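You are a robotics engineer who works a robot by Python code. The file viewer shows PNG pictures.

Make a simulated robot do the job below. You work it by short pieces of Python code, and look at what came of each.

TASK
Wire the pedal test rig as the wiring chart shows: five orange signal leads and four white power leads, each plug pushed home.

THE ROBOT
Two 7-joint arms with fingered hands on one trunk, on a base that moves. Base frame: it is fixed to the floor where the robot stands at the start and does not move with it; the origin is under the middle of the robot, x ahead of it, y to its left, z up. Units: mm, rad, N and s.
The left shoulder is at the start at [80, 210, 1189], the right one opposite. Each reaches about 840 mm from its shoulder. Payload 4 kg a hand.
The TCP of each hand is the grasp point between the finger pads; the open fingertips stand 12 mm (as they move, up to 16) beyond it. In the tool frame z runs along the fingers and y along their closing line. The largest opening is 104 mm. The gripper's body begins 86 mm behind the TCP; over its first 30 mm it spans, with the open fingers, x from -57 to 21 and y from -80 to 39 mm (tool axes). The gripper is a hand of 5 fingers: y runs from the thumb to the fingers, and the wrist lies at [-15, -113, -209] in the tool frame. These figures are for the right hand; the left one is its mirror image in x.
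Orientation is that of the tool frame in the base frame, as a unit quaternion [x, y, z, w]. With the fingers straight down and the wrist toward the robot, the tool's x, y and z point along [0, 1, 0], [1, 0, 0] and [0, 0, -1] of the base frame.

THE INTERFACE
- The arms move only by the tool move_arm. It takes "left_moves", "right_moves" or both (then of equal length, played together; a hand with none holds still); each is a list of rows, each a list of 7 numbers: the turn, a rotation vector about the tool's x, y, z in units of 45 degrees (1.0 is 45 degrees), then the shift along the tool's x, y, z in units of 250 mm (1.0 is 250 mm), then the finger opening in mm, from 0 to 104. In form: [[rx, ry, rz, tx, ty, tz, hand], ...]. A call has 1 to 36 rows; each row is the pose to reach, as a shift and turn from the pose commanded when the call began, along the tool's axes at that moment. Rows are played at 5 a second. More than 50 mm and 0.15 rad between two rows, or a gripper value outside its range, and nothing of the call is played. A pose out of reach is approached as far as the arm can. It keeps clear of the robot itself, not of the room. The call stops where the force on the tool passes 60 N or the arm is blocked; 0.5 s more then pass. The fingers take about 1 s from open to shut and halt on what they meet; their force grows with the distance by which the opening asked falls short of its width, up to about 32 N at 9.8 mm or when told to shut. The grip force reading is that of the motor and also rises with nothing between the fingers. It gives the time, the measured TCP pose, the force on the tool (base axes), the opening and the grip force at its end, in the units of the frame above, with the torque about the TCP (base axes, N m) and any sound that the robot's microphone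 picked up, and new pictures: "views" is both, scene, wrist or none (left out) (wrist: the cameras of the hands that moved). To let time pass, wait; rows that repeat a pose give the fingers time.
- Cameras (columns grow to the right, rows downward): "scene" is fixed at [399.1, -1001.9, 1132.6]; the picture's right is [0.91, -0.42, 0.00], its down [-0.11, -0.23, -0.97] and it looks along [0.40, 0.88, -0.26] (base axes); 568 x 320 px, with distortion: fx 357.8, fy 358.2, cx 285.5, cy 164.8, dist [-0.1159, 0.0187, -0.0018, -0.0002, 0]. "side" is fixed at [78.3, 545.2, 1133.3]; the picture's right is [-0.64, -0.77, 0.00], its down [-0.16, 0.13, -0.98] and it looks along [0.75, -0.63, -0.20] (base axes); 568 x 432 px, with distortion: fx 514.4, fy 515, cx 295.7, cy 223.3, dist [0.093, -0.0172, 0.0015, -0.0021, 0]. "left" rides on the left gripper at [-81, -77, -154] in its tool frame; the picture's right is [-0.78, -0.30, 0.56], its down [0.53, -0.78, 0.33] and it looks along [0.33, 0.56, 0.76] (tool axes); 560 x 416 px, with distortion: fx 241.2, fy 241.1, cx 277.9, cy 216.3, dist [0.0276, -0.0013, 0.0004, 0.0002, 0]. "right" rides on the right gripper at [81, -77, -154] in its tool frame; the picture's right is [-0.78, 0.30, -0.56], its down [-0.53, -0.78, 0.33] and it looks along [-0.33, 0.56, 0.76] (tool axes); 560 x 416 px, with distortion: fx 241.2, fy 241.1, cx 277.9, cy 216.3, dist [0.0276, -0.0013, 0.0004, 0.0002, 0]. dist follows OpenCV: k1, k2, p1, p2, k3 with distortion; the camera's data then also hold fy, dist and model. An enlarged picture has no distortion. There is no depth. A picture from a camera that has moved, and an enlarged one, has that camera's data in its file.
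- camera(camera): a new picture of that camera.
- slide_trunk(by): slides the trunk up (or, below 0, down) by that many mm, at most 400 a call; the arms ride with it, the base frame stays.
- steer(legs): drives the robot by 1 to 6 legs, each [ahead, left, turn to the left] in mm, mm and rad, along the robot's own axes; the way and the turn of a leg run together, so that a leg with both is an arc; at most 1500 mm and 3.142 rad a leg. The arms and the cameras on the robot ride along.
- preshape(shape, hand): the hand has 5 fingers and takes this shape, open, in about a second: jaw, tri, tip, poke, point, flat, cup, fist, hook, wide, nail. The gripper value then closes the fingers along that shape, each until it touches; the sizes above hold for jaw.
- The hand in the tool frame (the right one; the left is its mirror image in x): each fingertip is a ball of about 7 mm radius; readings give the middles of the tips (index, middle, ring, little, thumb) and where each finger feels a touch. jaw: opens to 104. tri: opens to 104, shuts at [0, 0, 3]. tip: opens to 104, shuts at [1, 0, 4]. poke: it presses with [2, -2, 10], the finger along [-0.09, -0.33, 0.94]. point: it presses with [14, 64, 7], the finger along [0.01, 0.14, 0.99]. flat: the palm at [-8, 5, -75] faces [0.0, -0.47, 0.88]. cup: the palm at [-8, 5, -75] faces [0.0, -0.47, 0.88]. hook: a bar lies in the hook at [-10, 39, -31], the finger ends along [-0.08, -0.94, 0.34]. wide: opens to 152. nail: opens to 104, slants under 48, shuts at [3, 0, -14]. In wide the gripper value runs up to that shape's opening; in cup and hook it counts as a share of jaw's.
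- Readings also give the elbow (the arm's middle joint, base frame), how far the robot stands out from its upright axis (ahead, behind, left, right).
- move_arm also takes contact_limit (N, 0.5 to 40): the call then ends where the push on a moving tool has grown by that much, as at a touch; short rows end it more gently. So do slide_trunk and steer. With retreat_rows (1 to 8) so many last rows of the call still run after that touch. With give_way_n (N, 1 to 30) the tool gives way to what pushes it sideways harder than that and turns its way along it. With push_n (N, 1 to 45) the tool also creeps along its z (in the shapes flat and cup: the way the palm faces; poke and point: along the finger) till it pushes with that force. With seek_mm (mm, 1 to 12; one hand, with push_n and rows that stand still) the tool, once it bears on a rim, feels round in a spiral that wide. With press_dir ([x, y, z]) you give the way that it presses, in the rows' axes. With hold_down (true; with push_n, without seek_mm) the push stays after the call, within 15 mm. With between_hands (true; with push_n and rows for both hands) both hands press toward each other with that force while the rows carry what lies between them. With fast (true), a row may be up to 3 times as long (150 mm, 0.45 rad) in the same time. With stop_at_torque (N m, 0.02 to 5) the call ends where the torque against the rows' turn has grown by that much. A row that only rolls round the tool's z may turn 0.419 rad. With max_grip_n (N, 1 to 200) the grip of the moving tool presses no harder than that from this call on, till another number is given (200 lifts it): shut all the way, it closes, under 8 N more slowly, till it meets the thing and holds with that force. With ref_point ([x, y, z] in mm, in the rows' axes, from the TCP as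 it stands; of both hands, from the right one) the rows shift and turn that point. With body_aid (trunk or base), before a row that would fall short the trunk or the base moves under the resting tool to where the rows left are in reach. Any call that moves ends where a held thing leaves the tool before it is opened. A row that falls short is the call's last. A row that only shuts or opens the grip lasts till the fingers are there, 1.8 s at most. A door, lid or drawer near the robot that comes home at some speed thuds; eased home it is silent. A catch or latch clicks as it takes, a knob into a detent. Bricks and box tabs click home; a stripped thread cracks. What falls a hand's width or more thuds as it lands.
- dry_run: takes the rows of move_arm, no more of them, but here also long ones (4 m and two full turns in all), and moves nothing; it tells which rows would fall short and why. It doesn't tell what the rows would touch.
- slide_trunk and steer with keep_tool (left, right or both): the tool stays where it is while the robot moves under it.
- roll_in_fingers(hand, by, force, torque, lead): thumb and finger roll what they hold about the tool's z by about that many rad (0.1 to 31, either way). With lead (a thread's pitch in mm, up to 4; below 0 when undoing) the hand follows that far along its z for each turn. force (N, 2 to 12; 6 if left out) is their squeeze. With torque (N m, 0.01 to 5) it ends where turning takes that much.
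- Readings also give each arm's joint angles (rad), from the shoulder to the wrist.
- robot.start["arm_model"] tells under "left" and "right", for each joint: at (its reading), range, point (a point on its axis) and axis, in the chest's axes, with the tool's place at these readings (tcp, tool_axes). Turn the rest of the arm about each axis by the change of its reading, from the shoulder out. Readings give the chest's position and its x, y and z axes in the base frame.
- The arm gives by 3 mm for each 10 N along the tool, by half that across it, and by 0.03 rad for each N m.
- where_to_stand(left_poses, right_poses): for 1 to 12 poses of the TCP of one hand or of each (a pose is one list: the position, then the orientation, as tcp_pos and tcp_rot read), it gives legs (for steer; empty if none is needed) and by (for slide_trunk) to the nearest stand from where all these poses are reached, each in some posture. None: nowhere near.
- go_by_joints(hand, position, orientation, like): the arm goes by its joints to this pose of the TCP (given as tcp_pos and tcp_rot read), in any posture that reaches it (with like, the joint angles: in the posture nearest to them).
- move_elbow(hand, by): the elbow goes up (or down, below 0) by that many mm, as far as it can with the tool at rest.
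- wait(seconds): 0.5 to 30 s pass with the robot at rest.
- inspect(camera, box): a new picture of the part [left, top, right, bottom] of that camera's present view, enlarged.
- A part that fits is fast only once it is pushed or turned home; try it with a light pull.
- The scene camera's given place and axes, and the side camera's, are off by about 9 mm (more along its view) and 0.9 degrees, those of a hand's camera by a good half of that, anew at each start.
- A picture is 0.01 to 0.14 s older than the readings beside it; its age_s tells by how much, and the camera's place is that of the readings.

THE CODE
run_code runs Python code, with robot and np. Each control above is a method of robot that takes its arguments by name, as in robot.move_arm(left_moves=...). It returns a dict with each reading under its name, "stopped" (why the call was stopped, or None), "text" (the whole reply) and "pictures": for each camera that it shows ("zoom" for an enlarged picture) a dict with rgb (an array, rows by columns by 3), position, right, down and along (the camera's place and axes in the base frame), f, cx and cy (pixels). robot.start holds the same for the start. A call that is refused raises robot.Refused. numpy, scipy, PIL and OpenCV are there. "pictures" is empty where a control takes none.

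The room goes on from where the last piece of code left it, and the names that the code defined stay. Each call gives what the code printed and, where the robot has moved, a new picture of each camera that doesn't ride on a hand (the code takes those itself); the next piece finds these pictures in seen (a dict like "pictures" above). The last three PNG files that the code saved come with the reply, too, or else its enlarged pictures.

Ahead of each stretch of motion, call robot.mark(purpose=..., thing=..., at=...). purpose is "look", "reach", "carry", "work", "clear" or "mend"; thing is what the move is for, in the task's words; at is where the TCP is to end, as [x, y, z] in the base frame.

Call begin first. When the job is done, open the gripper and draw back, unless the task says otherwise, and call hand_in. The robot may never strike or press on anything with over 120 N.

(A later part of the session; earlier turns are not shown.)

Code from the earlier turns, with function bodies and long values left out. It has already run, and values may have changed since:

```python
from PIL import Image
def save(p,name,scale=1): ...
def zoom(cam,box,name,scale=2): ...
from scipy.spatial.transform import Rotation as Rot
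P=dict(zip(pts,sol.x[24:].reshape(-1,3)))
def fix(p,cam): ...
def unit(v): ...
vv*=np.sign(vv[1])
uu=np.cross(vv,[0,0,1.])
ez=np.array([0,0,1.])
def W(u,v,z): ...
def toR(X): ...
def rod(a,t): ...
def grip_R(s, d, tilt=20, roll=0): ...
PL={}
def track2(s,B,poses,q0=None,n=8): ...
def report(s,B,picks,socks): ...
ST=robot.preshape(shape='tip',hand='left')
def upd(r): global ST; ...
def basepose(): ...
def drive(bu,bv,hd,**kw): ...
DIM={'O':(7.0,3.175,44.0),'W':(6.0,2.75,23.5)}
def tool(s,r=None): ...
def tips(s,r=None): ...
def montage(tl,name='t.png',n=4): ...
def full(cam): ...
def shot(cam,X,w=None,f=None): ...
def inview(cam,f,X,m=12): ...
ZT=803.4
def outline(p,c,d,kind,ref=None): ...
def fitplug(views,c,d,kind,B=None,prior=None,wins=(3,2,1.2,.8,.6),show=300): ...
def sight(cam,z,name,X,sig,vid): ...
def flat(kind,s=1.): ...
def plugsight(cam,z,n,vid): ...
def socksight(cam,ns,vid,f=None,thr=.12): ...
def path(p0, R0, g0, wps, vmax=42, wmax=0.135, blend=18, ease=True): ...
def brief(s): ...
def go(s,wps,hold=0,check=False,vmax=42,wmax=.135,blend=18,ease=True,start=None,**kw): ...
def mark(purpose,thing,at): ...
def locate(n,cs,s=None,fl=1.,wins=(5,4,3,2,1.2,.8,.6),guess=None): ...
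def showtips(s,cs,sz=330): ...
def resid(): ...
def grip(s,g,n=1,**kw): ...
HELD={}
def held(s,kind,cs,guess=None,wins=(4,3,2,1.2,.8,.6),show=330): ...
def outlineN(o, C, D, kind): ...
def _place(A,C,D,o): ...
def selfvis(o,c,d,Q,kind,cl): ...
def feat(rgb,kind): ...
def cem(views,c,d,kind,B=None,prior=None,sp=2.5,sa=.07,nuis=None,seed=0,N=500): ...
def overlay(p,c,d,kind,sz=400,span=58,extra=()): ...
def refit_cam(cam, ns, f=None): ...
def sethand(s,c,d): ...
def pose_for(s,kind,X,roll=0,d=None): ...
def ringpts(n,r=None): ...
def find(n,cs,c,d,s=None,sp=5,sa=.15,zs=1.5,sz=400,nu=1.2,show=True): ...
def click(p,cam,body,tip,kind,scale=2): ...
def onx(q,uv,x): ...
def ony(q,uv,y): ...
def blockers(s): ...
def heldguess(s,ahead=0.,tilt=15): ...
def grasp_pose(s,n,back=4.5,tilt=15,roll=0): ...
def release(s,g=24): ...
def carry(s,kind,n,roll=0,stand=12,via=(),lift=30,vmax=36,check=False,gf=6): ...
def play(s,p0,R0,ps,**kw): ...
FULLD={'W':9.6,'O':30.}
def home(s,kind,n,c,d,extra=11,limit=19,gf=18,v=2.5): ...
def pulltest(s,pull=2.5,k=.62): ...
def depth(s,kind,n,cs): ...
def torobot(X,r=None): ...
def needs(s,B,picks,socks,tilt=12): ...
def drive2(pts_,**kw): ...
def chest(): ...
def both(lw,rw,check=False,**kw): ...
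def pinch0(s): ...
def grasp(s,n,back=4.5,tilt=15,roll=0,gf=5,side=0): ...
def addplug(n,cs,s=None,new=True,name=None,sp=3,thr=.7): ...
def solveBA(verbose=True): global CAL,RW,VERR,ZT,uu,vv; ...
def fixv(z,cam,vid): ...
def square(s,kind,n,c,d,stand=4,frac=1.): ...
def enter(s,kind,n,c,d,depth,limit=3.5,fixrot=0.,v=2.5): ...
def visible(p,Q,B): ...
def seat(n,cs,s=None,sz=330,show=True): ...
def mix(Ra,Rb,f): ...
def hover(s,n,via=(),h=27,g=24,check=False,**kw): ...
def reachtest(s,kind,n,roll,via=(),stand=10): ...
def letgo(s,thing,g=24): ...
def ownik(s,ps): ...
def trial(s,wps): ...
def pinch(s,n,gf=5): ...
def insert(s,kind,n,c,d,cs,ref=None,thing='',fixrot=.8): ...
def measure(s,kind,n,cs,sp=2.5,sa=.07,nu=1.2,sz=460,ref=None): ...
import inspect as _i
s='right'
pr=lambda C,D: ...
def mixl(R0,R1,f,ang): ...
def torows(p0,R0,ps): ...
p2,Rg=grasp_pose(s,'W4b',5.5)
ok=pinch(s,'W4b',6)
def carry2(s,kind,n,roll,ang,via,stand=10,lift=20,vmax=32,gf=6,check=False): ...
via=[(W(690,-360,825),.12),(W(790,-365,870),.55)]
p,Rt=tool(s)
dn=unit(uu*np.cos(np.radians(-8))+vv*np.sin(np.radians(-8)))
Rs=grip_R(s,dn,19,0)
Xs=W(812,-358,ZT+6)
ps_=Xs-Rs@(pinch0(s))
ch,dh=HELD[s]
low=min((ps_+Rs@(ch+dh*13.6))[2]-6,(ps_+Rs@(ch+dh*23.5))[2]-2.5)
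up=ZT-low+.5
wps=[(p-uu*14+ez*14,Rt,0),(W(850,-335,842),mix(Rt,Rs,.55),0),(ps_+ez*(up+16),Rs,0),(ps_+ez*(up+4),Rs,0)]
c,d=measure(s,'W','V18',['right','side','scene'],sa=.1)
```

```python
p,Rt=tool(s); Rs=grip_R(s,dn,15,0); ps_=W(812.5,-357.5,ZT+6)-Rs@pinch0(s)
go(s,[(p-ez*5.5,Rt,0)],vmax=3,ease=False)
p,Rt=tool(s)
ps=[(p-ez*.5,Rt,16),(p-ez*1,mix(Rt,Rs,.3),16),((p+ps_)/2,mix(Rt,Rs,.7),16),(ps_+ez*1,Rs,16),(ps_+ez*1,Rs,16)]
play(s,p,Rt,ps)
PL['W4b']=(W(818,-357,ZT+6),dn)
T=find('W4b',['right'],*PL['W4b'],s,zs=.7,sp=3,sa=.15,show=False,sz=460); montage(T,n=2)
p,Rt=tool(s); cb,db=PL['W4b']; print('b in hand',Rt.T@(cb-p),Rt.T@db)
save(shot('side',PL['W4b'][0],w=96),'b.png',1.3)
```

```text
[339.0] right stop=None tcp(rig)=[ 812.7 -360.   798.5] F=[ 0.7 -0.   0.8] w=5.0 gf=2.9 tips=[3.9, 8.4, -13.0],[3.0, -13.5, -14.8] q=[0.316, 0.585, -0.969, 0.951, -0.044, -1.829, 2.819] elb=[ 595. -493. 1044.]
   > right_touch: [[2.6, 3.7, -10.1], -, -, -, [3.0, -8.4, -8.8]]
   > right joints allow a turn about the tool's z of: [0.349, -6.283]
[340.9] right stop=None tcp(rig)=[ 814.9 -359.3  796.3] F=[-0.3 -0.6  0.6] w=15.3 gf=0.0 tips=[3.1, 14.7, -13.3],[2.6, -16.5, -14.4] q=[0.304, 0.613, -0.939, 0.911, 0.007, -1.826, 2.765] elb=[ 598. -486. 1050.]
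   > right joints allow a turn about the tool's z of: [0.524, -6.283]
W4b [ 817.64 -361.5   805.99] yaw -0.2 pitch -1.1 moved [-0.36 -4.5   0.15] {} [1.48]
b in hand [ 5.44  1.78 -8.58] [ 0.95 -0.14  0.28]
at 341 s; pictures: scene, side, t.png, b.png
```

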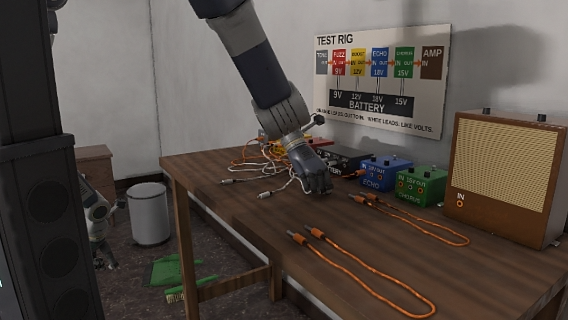

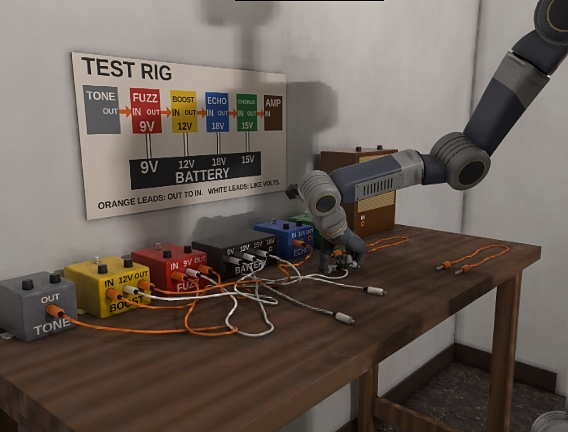

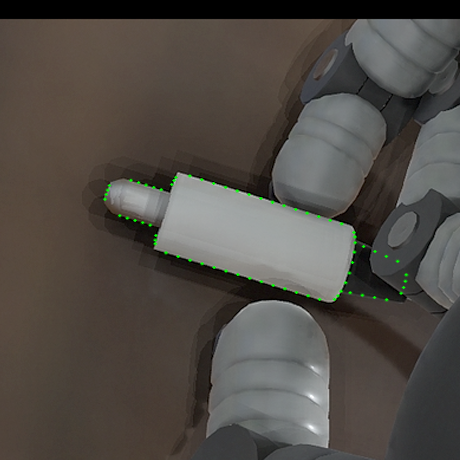

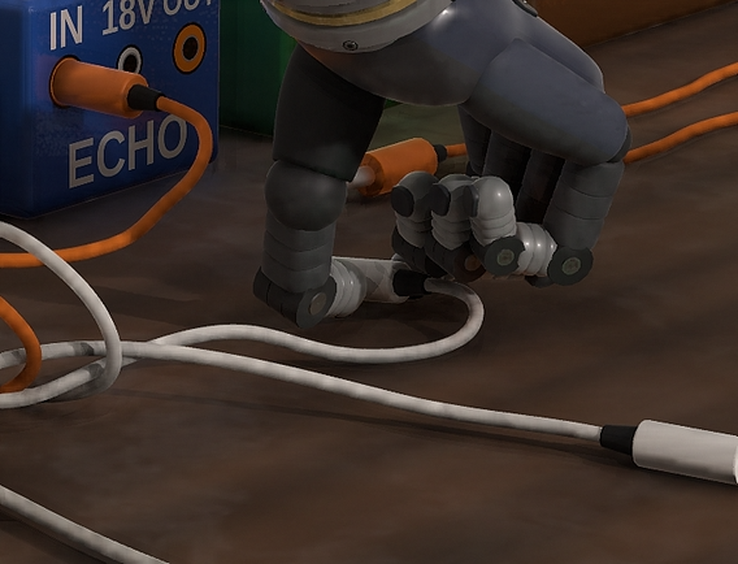

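```python
p2,Rg=grasp_pose(s,'W4b',5.5); p2=p2+Rg[:,1]*-.5
go(s,[(p2+ez*.5,Rg,16),(p2-ez*1.5,Rg,16)],vmax=3,wmax=.06,ease=False,blend=0,hold=1)
ok=pinch(s,'W4b',6); print(ok)
save(shot('right',PL['W4b'][0],w=160),'a.png',1.3)
```

```text
[342.2] right stop=None tcp(rig)=[ 812.3 -361.3  791.2] F=[-0.5  0.6  2.9] w=17.2 gf=0.0 tips=[2.5, 15.6, -13.8],[3.1, -16.1, -15.5] q=[0.387, 0.574, -1.038, 0.995, -0.026, -1.791, 2.677] elb=[ 594. -504. 1039.]
   > right_touch: [-, -, -, -, [-2.7, -18.6, -7.3]]
   > right joints allow a turn about the tool's z of: [0.524, -6.283]
[343.1] right stop=None tcp(rig)=[ 812.  -361.4  791. ] F=[ 1.  -0.4  2.4] w=9.4 gf=5.9 tips=[3.6, 11.0, -14.4],[3.4, -13.1, -16.5] q=[0.386, 0.574, -1.038, 0.995, -0.028, -1.792, 2.679] elb=[ 594. -504. 1039.]
   > right_touch: [[0.7, 8.2, -12.0], -, -, -, [1.8, -7.2, -15.4]]
   > right joints allow a turn about the tool's z of: [0.524, -6.283]
guess (array([  8.03,  -2.44, -10.78]), array([ 0.96, -0.02,  0.27]))
True
at 343 s; pictures: scene, side, a.png
```

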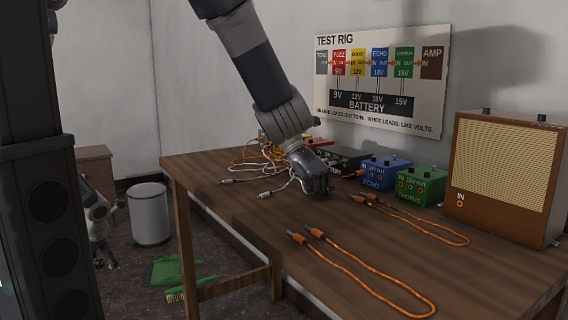

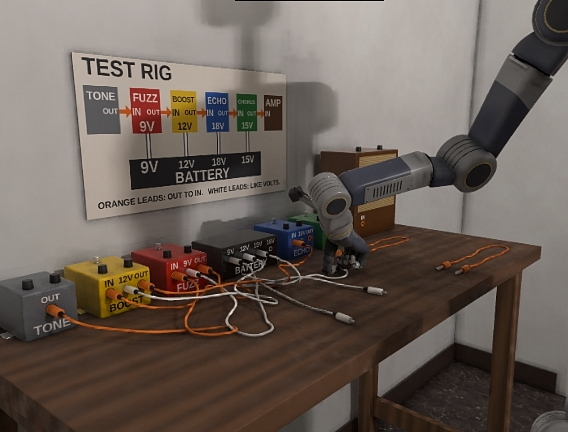

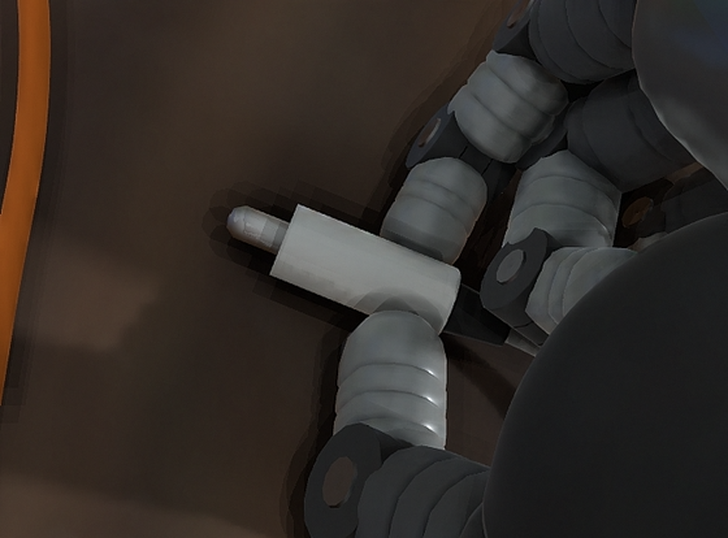

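```python
mark('carry','white lead to BATTERY 18V',P['V18']-uu*35)
carry2(s,'W','V18',-24,0,[(W(832,-335,850),.45)],lift=28,vmax=18)
c,d=measure(s,'W','V18',['right','side'],sa=.12,ref='V15')
```

```text
[345.9] right stop=None tcp(rig)=[ 910.3 -295.1  830.4] F=[-0.2 -0.6 -1.2] w=7.7 gf=3.1 tips=[4.4, 9.8, -13.2],[3.4, -13.1, -16.5] q=[0.377, 0.754, -0.824, 0.885, 0.206, -1.496, 2.546] elb=[ 634. -490. 1072.]
   > right_touch: [[3.2, 5.5, -15.1], -, -, -, [2.8, -6.8, -14.1]]
   > right joints allow a turn about the tool's z of: [1.047, -6.283]
ref V15 [-0.82 -0.89 -0.23] [1.44]
in hand [ 10.39  -2.06 -11.43] tilt -30.3 skew -6.1
tip-socket (u,v,z) [-8.73  3.72 -2.31] yaw 10.6 pitch -10.9 {0: array([ 0.69, -0.36])} [1.13 1.21]
at 346 s; pictures: scene, side, t.png
```

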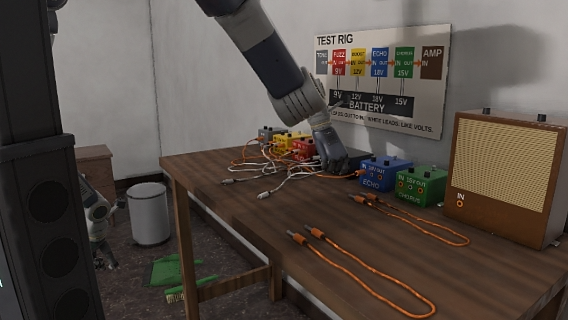

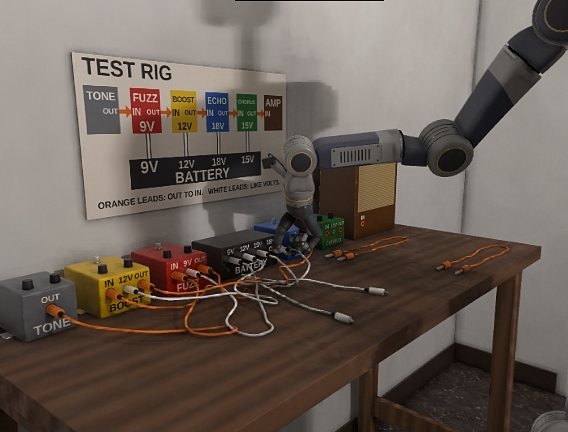

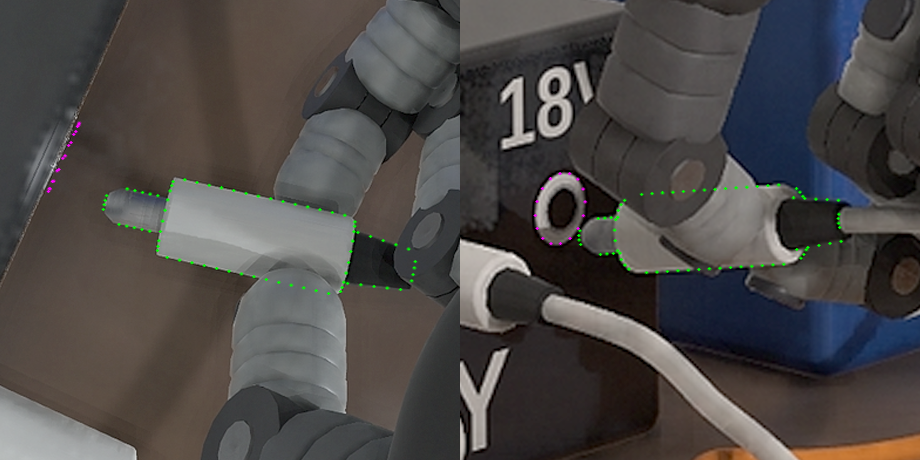

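```python
p,Rt=tool(s); tip=c+d*DIM['W'][2]; Rg=Rot.from_rotvec(np.cross(d,uu)*.92).as_matrix()@Rt
go(s,[(P['V18']-uu*6-Rg@(Rt.T@(tip-p)),Rg,0)],vmax=5,wmax=.06,ease=False,hold=1,max_grip_n=8)
c,d=measure(s,'W','V18',['right','side'],sa=.1,ref='V15')
```

```text
[347.4] right stop=None tcp(rig)=[ 914.2 -292.8  827.1] F=[-0.1  0.2 -0.7] w=7.7 gf=3.7 tips=[4.4, 9.8, -13.2],[3.4, -13.1, -16.5] q=[0.339, 0.7, -0.838, 0.908, 0.056, -1.449, 2.827] elb=[ 620. -486. 1060.]
   > right_touch: [[4.1, 5.1, -14.1], -, -, -, [3.1, -6.4, -15.6]]
   > right joints allow a turn about the tool's z of: [1.92, -3.142]
ref V15 [-2.49 -0.18 -0.82] [1.28]
in hand [ 11.62  -2.17 -10.09] tilt -30.8 skew -6.1
tip-socket (u,v,z) [-5.49  1.64 -1.43] yaw 1.4 pitch -1.5 {0: array([ 0.29, -0.5 ])} [1.17 1.07]
at 347 s; pictures: scene, side, t.png
```

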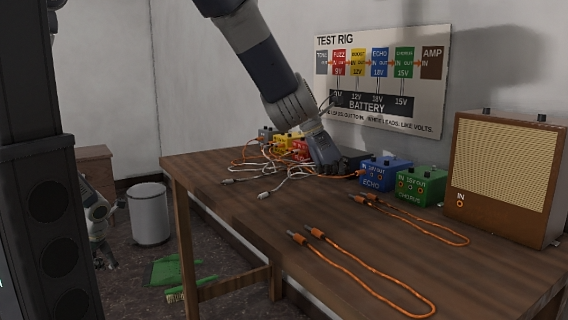

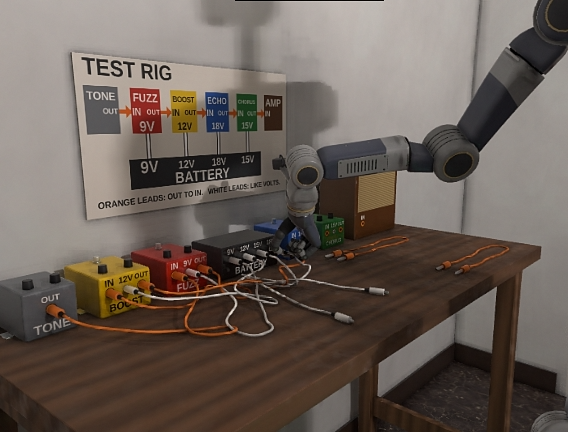

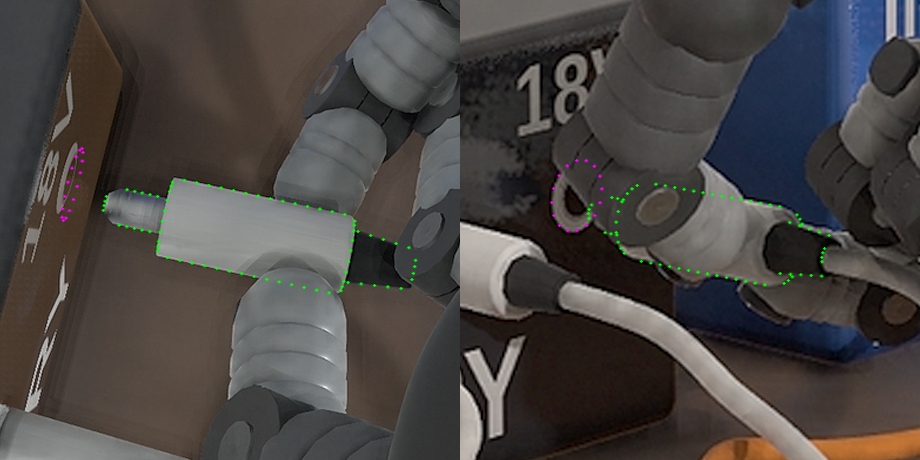

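```python
z=fix(shot('right',P['V18']-uu*5,w=60),'right')
im=Image.fromarray(z['rgb']); print(im.size)
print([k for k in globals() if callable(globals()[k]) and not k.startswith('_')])
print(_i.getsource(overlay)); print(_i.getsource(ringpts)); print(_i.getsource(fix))
im.resize((im.size[0]*2,im.size[1]*2),Image.LANCZOS).save('a.png')
```

```text
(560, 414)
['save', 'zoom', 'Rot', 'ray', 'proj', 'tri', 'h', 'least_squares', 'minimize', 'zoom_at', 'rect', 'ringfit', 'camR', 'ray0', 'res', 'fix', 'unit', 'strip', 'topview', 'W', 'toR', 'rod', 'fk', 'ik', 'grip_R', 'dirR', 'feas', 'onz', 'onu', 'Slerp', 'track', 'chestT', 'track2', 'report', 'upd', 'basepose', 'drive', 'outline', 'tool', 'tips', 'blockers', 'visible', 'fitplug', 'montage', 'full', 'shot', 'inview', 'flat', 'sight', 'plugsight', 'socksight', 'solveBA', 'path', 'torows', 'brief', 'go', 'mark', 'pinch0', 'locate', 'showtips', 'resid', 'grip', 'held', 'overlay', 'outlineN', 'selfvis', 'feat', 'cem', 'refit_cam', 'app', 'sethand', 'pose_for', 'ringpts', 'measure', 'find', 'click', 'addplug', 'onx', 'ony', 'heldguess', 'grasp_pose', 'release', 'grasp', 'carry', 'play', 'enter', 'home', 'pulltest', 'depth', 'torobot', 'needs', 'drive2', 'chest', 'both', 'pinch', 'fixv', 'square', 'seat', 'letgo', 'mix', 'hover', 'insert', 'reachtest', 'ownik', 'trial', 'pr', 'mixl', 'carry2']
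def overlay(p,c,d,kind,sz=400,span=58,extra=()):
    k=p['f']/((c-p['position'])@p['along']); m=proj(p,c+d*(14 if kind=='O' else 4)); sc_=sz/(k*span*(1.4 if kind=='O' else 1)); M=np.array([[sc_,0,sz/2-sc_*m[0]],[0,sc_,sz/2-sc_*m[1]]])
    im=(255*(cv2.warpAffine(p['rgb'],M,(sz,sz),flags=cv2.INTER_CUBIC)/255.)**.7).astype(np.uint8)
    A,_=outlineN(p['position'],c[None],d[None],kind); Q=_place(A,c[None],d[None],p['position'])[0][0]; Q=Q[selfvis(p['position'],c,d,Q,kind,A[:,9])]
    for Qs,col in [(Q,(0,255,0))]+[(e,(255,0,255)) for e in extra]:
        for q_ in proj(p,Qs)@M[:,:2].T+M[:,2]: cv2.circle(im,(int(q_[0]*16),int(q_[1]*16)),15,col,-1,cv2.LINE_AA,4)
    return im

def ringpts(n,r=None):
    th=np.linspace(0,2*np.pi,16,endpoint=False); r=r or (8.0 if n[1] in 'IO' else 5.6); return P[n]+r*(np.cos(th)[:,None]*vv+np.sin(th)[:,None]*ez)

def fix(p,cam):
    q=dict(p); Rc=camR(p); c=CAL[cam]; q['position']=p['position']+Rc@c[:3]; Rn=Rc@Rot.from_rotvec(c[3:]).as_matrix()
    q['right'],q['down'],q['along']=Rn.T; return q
at 347 s; pictures: a.png
```

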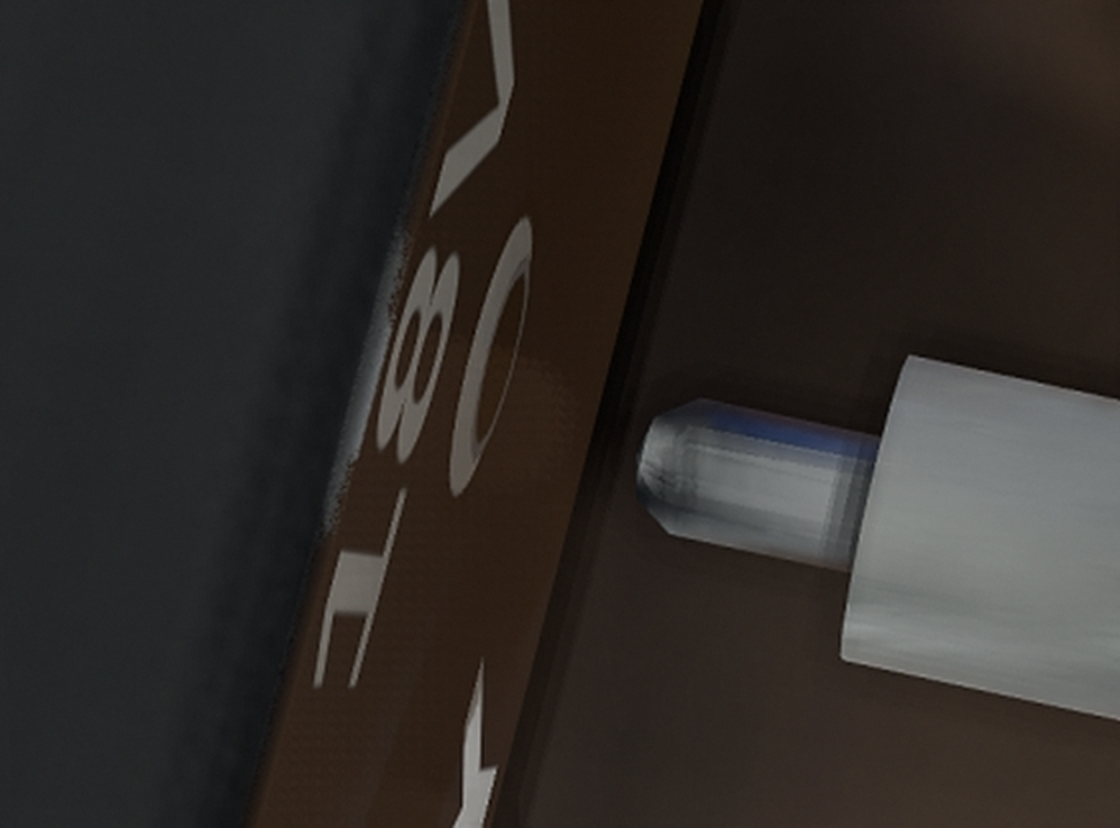

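```python
def measure_ring(s,kind,n,z,px,cs=('side',)):
    r_=unit(z['along']+z['right']*(px[0]-z['cx'])/z['f']+z['down']*(px[1]-z['cy'])/z['f']); e=P[n]-z['position']; sh=e-r_*(e@r_); print('camera shift',toR(sh))
    p,Rt=tool(s); c=p+Rt@HELD[s][0]; d=Rt@HELD[s][1]
    vs_=[fix(shot(cam,c+d*(20 if kind=='O' else 8)),cam) for cam in (s,)+tuple(cs)]; vs_[0]['position']=vs_[0]['position']+sh
    c,d,nn,per=cem(vs_,c,d,kind,B=blockers(s),nuis=[0]*len(vs_),sp=2,sa=.05); sethand(s,c,d); tip=c+d*DIM[kind][2]
    print('tip-socket (u,v,z)',toR(tip-P[n]),'yaw',np.degrees(np.arctan2(d@vv,d@uu)).round(1),'pitch',np.degrees(np.arcsin(d[2])).round(1),nn,per)
    montage([overlay(q,c,d,kind,460,span=70 if kind=='W' else 68,extra=[ringpts(n)]) for q in vs_],n=3); return c,d
c,d=measure_ring(s,'W','V18',z,(245.25,177.25))
```

```text
camera shift [1.67 1.47 0.19]
in hand [ 10.67  -2.9  -10.51] tilt -30.6 skew -6.1
tip-socket (u,v,z) [-6.44  2.41 -1.11] yaw 1.3 pitch -1.4 {} [1.21 1.05]
at 347 s; pictures: t.png
```

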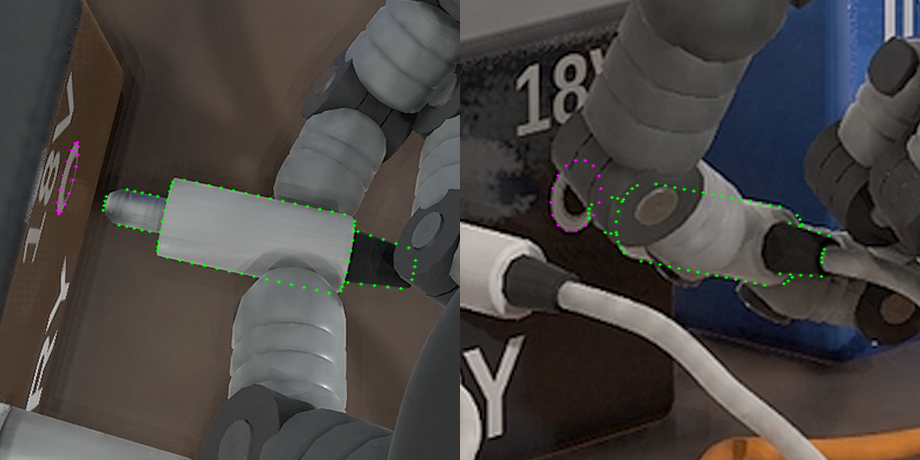

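```python
mark('work','white plug into BATTERY 18V',P['V18']-uu*18)
enter(s,'W','V18',c,d,4.5,v=2.5,fixrot=.8)
c,d=measure(s,'W','V18',['right','side'],ref='V15')
```

```text
[349.4] right stop=stopped in row 6 (right hand): the force on the tool changed by as much as was asked; the commanded pose now lies on the row's line, as far along as the tool got tcp(rig)=[ 925.2 -295.8  828.3] F=[-1.   0.3 -0.2] w=6.9 gf=6.5 tips=[4.4, 9.8, -13.2],[1.9, -12.5, -15.6] q=[0.33, 0.714, -0.833, 0.874, 0.04, -1.428, 2.847] elb=[ 622. -486. 1061.]
   > right_touch: [[4.3, 4.8, -14.9], -, -, -, [3.0, -6.8, -17.3]]
   > right joints allow a turn about the tool's z of: [1.92, -3.316]
   > stopped in row 6 (right hand): the force on the tool changed by as much as was asked; the commanded pose now lies on the row's line, as far along as the tool got
advanced [11.05 -3.1   1.2 ]
ref V15 [-2.41 -0.2  -0.23] [1.23]
in hand [  9.86  -1.9  -10.85] tilt -33.2 skew -8.7
tip-socket (u,v,z) [ 3.17 -0.58 -0.2 ] yaw 3.5 pitch -1.2 {0: array([ 0.48, -0.29])} [1.33 1.21]
at 349 s; pictures: scene, side, t.png
```

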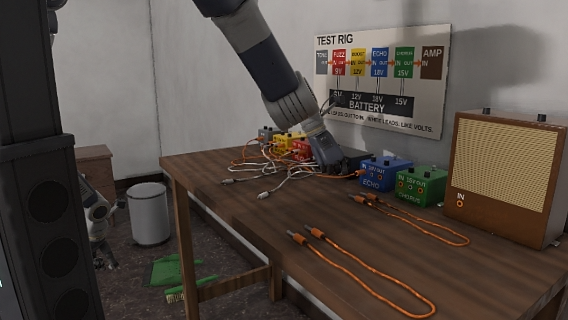

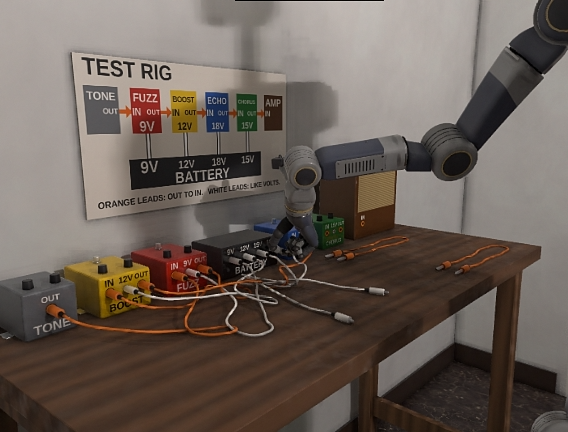

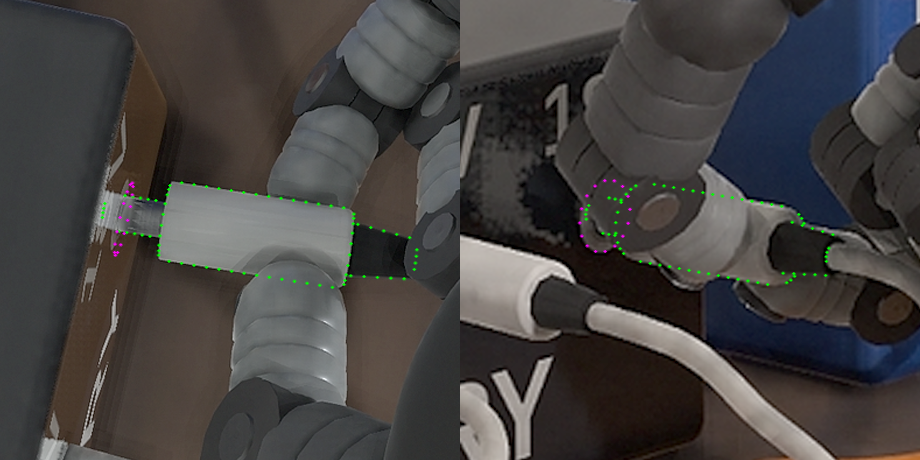

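```python
sn=home(s,'W','V18',c,d,gf=16,v=2.5); print(sn)
g_,t=seat('V18',['right','side'],s,sz=460)
```

```text
lateral [-0.    2.49 -0.45] remaining 6.4
[351.6] right stop=None tcp(rig)=[ 934.3 -294.9  825.4] F=[-18.2  -3.8  -2.7] w=6.1 gf=15.8 tips=[10.2, 9.2, -14.2],[-0.3, -9.4, -17.1] q=[0.293, 0.757, -0.812, 0.778, 0.063, -1.393, 2.841] elb=[ 633. -475. 1076.]
   > right_touch: [[8.9, 4.4, -13.8], [-13.8, 5.7, -30.1], -, -, [-0.1, -5.1, -18.5]]
   > right joints allow a turn about the tool's z of: [1.047, -2.967]
advanced [ 9.07  0.97 -2.9 ]
False
V18 gap 1.85 [ 0.03 -0.09] [0.75 0.57]
at 352 s; pictures: scene, side, t.png
```

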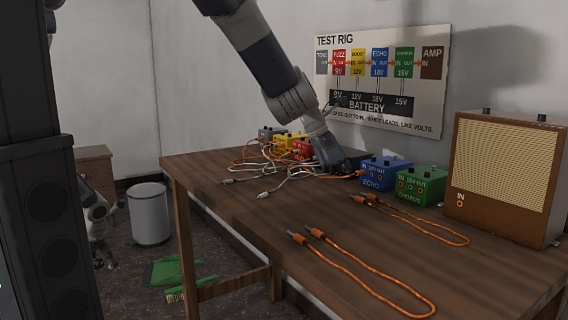

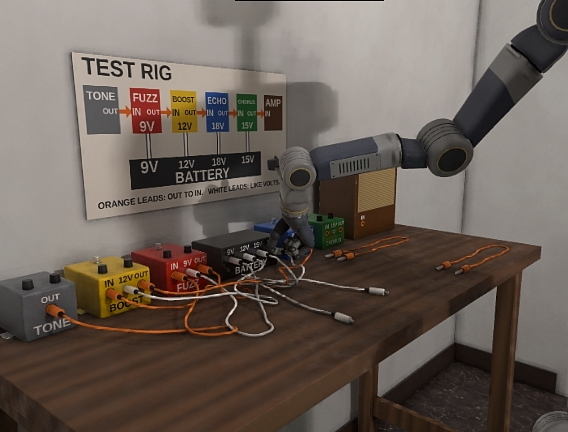

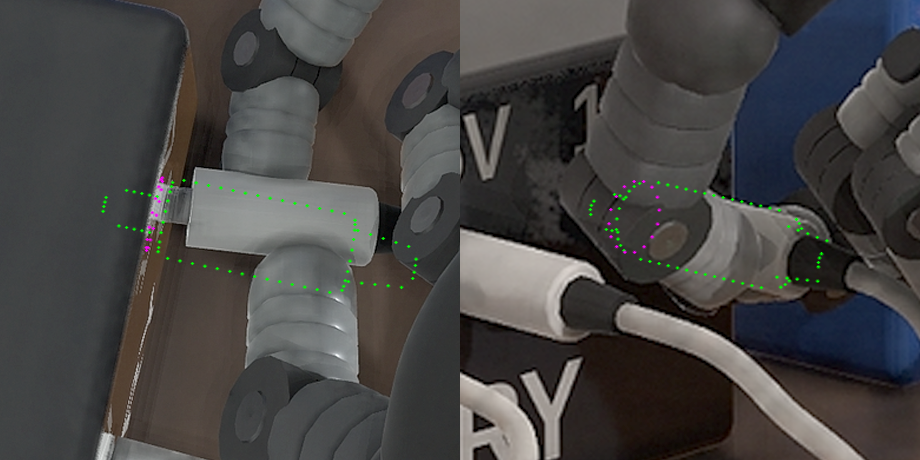

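```python
p,Rt=tool(s); c=P['V18']-uu*20-vv*1.5; HELD[s]=(Rt.T@(c-p),Rt.T@unit(uu+.1*vv))
c,d=measure(s,'W','V18',['right','side'],ref='V15',sa=.1)
print([toR(t-P['V18']).round(1) for t in tips(s)]); print(ST['right_moment'])
save(shot('right',P['V18']-uu*15,w=130),'a.png',1.6); save(shot('side',P['V18']-uu*15,w=80),'b.png',1.5)
```

```text
ref V15 [ 0.41 -0.62 -0.12] [1.32]
in hand [  4.67  -1.06 -15.9 ] tilt -30.1 skew -12.7
tip-socket (u,v,z) [5.16 0.43 0.08] yaw 5.4 pitch 2.7 {0: array([ 1.38, -0.87])} [1.33 1.1 ]
[array([-13.8, -12.2,  -4.3]), array([-50.6, -10.7,  29.4]), array([-68.3,  -5.9,  27.8]), array([-79.9,  -2. ,  28.3]), array([-22.1,   6.9,   1.3])]
[0.13, -0.19, -0.15]
at 352 s; pictures: t.png, a.png, b.png
```

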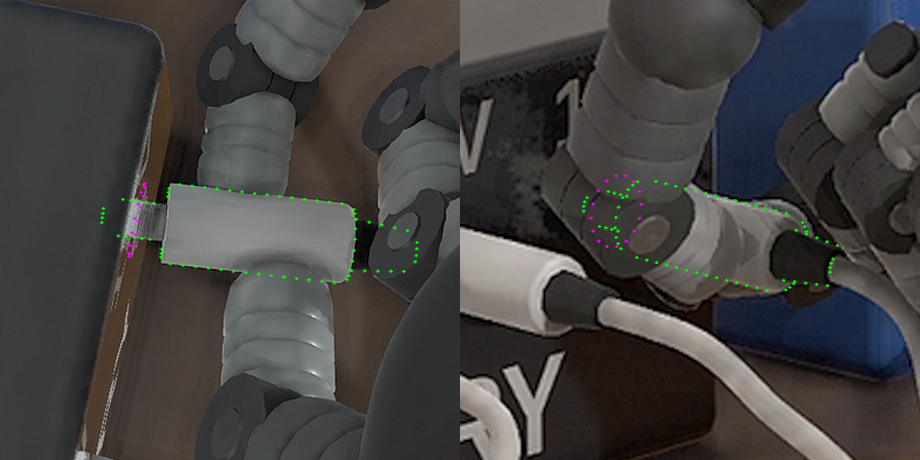

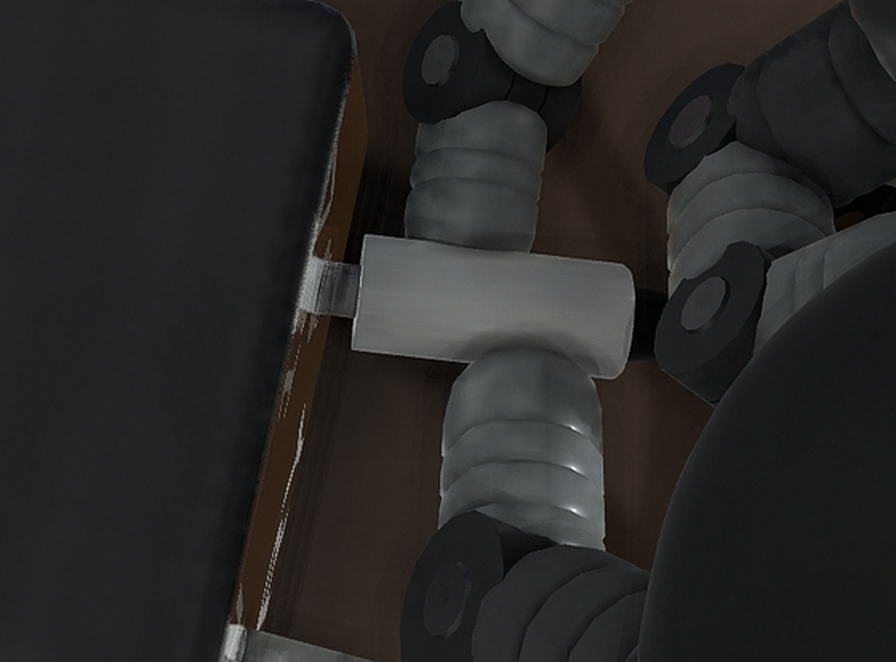

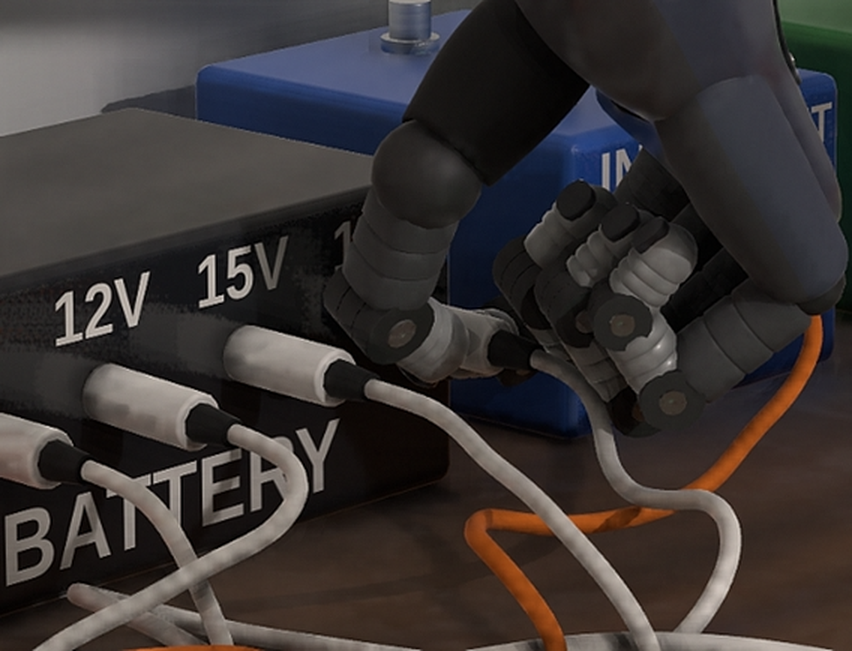

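```python
p,Rt=tool(s); Q=rod(ez,np.radians(-8))@rod(vv,np.radians(3)); p1=P['V18']+Q@(p-P['V18'])
Qh=rod(ez,np.radians(-3))@rod(vv,np.radians(1)); ph=P['V18']+Qh@(p-P['V18'])
ps=path(p,Rt,0,[(ph-uu*5,Qh@Rt,0)],vmax=3,wmax=.05,ease=False); ps+=path(ps[-1][0],ps[-1][1],0,[(p1-uu*5,Q@Rt,0)],vmax=2,wmax=.04,ease=False); ps+=ps[-1:]
play(s,p,Rt,ps)
c,d=measure(s,'W','V18',['right','side'],ref='V15',sa=.08)
print([toR(t-P['V18']).round(1) for t in tips(s)]); print(ST['right_moment'])
```

```text
[352.8] right stop=None tcp(rig)=[ 936.3 -291.4  826.2] F=[-5.9 -3.  -1.5] w=4.7 gf=15.7 tips=[10.5, 8.8, -13.0],[-0.8, -9.6, -16.5] q=[0.215, 0.831, -0.744, 0.654, 0.115, -1.445, 2.923] elb=[ 642. -456. 1087.]
   > right_touch: [[8.8, 4.7, -13.9], -, -, -, [0.8, -4.9, -17.1]]
   > right joints allow a turn about the tool's z of: [0.349, -3.316]
ref V15 [-2.46 -0.45  0.1 ] [1.6]
in hand [  6.07  -0.07 -16.17] tilt -29.1 skew -13.0
tip-socket (u,v,z) [ 8.15 -0.32  0.58] yaw -2.4 pitch 0.8 {0: array([ 0.29, -0.14])} [1.34 1.25]
[array([-12.4,  -8.2,  -4.3]), array([-47.8,  -2.6,  32. ]), array([-64.8,   4.5,  31.3]), array([-75.7,   9.9,  32.4]), array([-18.8,  11.8,   1.9])]
[0.07, -0.03, -0.01]
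at 353 s; pictures: scene, side, t.png
```

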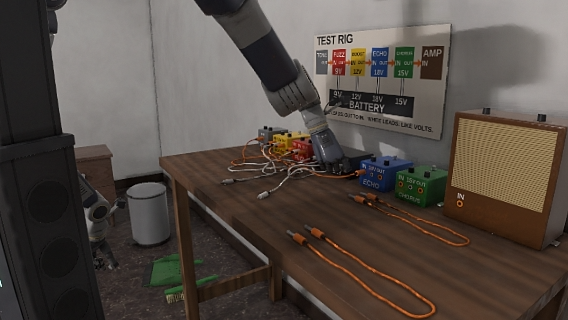

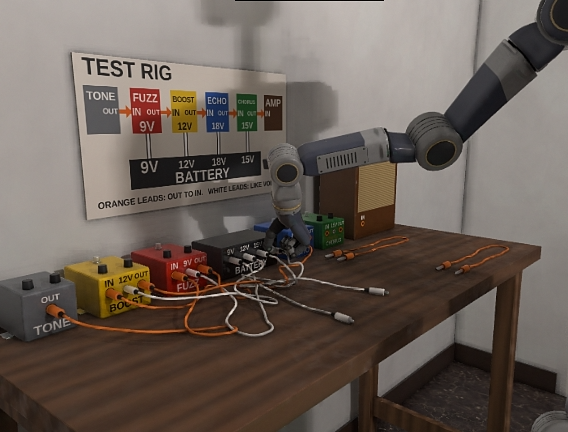

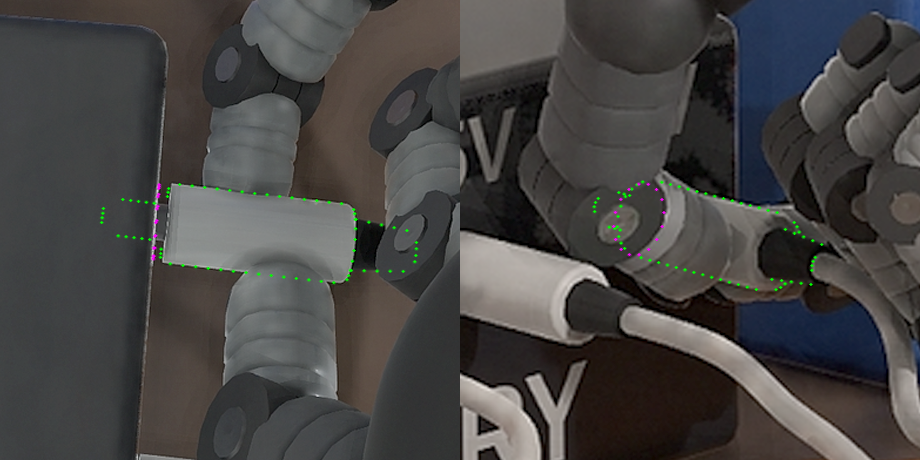

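```python
p,Rt=tool(s)
ps=path(p,Rt,0,[(p-vv*1.3+uu*1.5,Rt,0)],vmax=2,ease=False); ps+=path(ps[-1][0],Rt,0,[(p-vv*1.3+uu*8,Rt,0)],vmax=2.5,ease=False)
play(s,p,Rt,ps,contact_limit=14); print('snap' in ST['text'])
c,d=measure(s,'W','V18',['right','side'],ref='V15',sa=.05)
```

```text
[353.9] right stop=None tcp(rig)=[ 938.  -293.8  825.6] F=[-14.5   0.   -1.9] w=4.7 gf=16.1 tips=[10.3, 8.4, -13.5],[-0.5, -10.6, -16.8] q=[0.211, 0.841, -0.738, 0.627, 0.119, -1.429, 2.913] elb=[ 646. -453. 1089.]
   > right_touch: [[8.7, 5.4, -14.2], [-12.2, 6.8, -30.4], -, -, [-0.4, -5.5, -16.7]]
   > right joints allow a turn about the tool's z of: [0.349, -3.316]
   > heard: snap
True
ref V15 [-3.36 -0.12  0.28] [1.6]
in hand [  5.93  -1.33 -15.67] tilt -30.2 skew -15.1
tip-socket (u,v,z) [10.41 -0.44 -0.06] yaw -0.0 pitch 0.5 {0: array([ 0.2, -0.1])} [1.3  1.16]
at 354 s; pictures: scene, side, t.png
```

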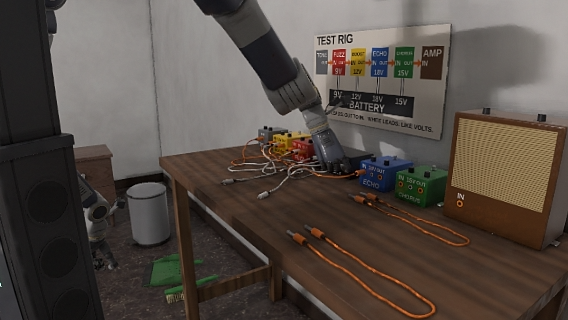

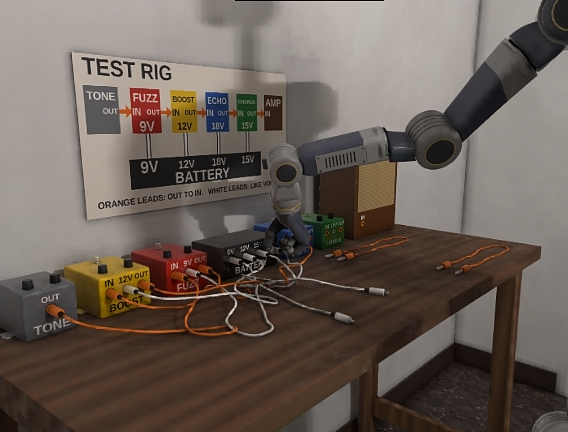

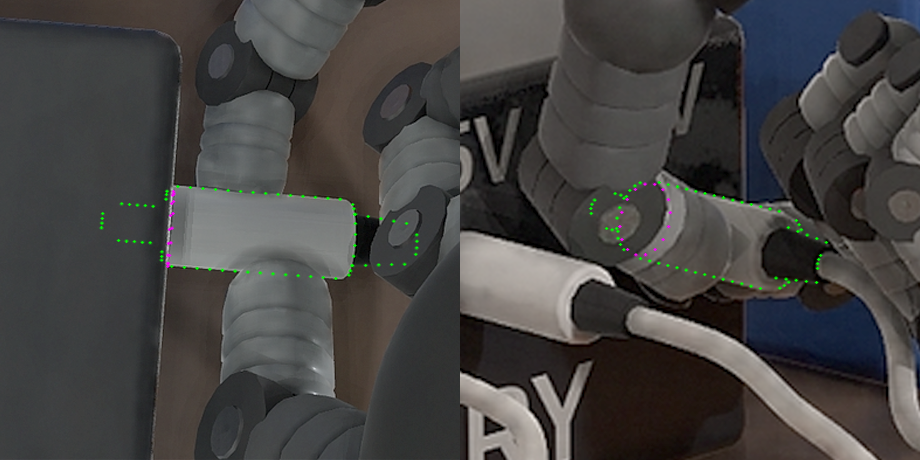

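```python
pulltest(s,pull=3,k=.73)
c,d=measure(s,'W','V18',['right','side'],ref='V15',sa=.04)
zoom('side',[240,240,420,335],'ts',2)
zoom('scene',[215,145,385,225],'tg',2)
```

```text
[355.1] right stop=None tcp(rig)=[ 935.6 -291.8  828.3] F=[ 7.   0.8 -2.1] w=3.5 gf=16.1 tips=[6.3, 8.8, -12.8],[0.8, -10.5, -15.6] q=[0.227, 0.815, -0.742, 0.689, 0.101, -1.456, 2.922] elb=[ 640. -457. 1085.]
   > right_touch: [[6.1, 7.0, -13.2], -, -, -, [1.6, -4.9, -15.7]]
   > right joints allow a turn about the tool's z of: [0.524, -3.316]
ref V15 [-0.75 -1.49 -0.23] [1.68]
in hand [  6.98  -0.61 -13.98] tilt -32.0 skew -11.6
tip-socket (u,v,z) [ 9.35 -0.2   0.25] yaw -2.4 pitch -2.0 {0: array([ 0.64, -0.59])} [1.41 1.22]
at 355 s; pictures: scene, side, t.png, ts.png, tg.png
```

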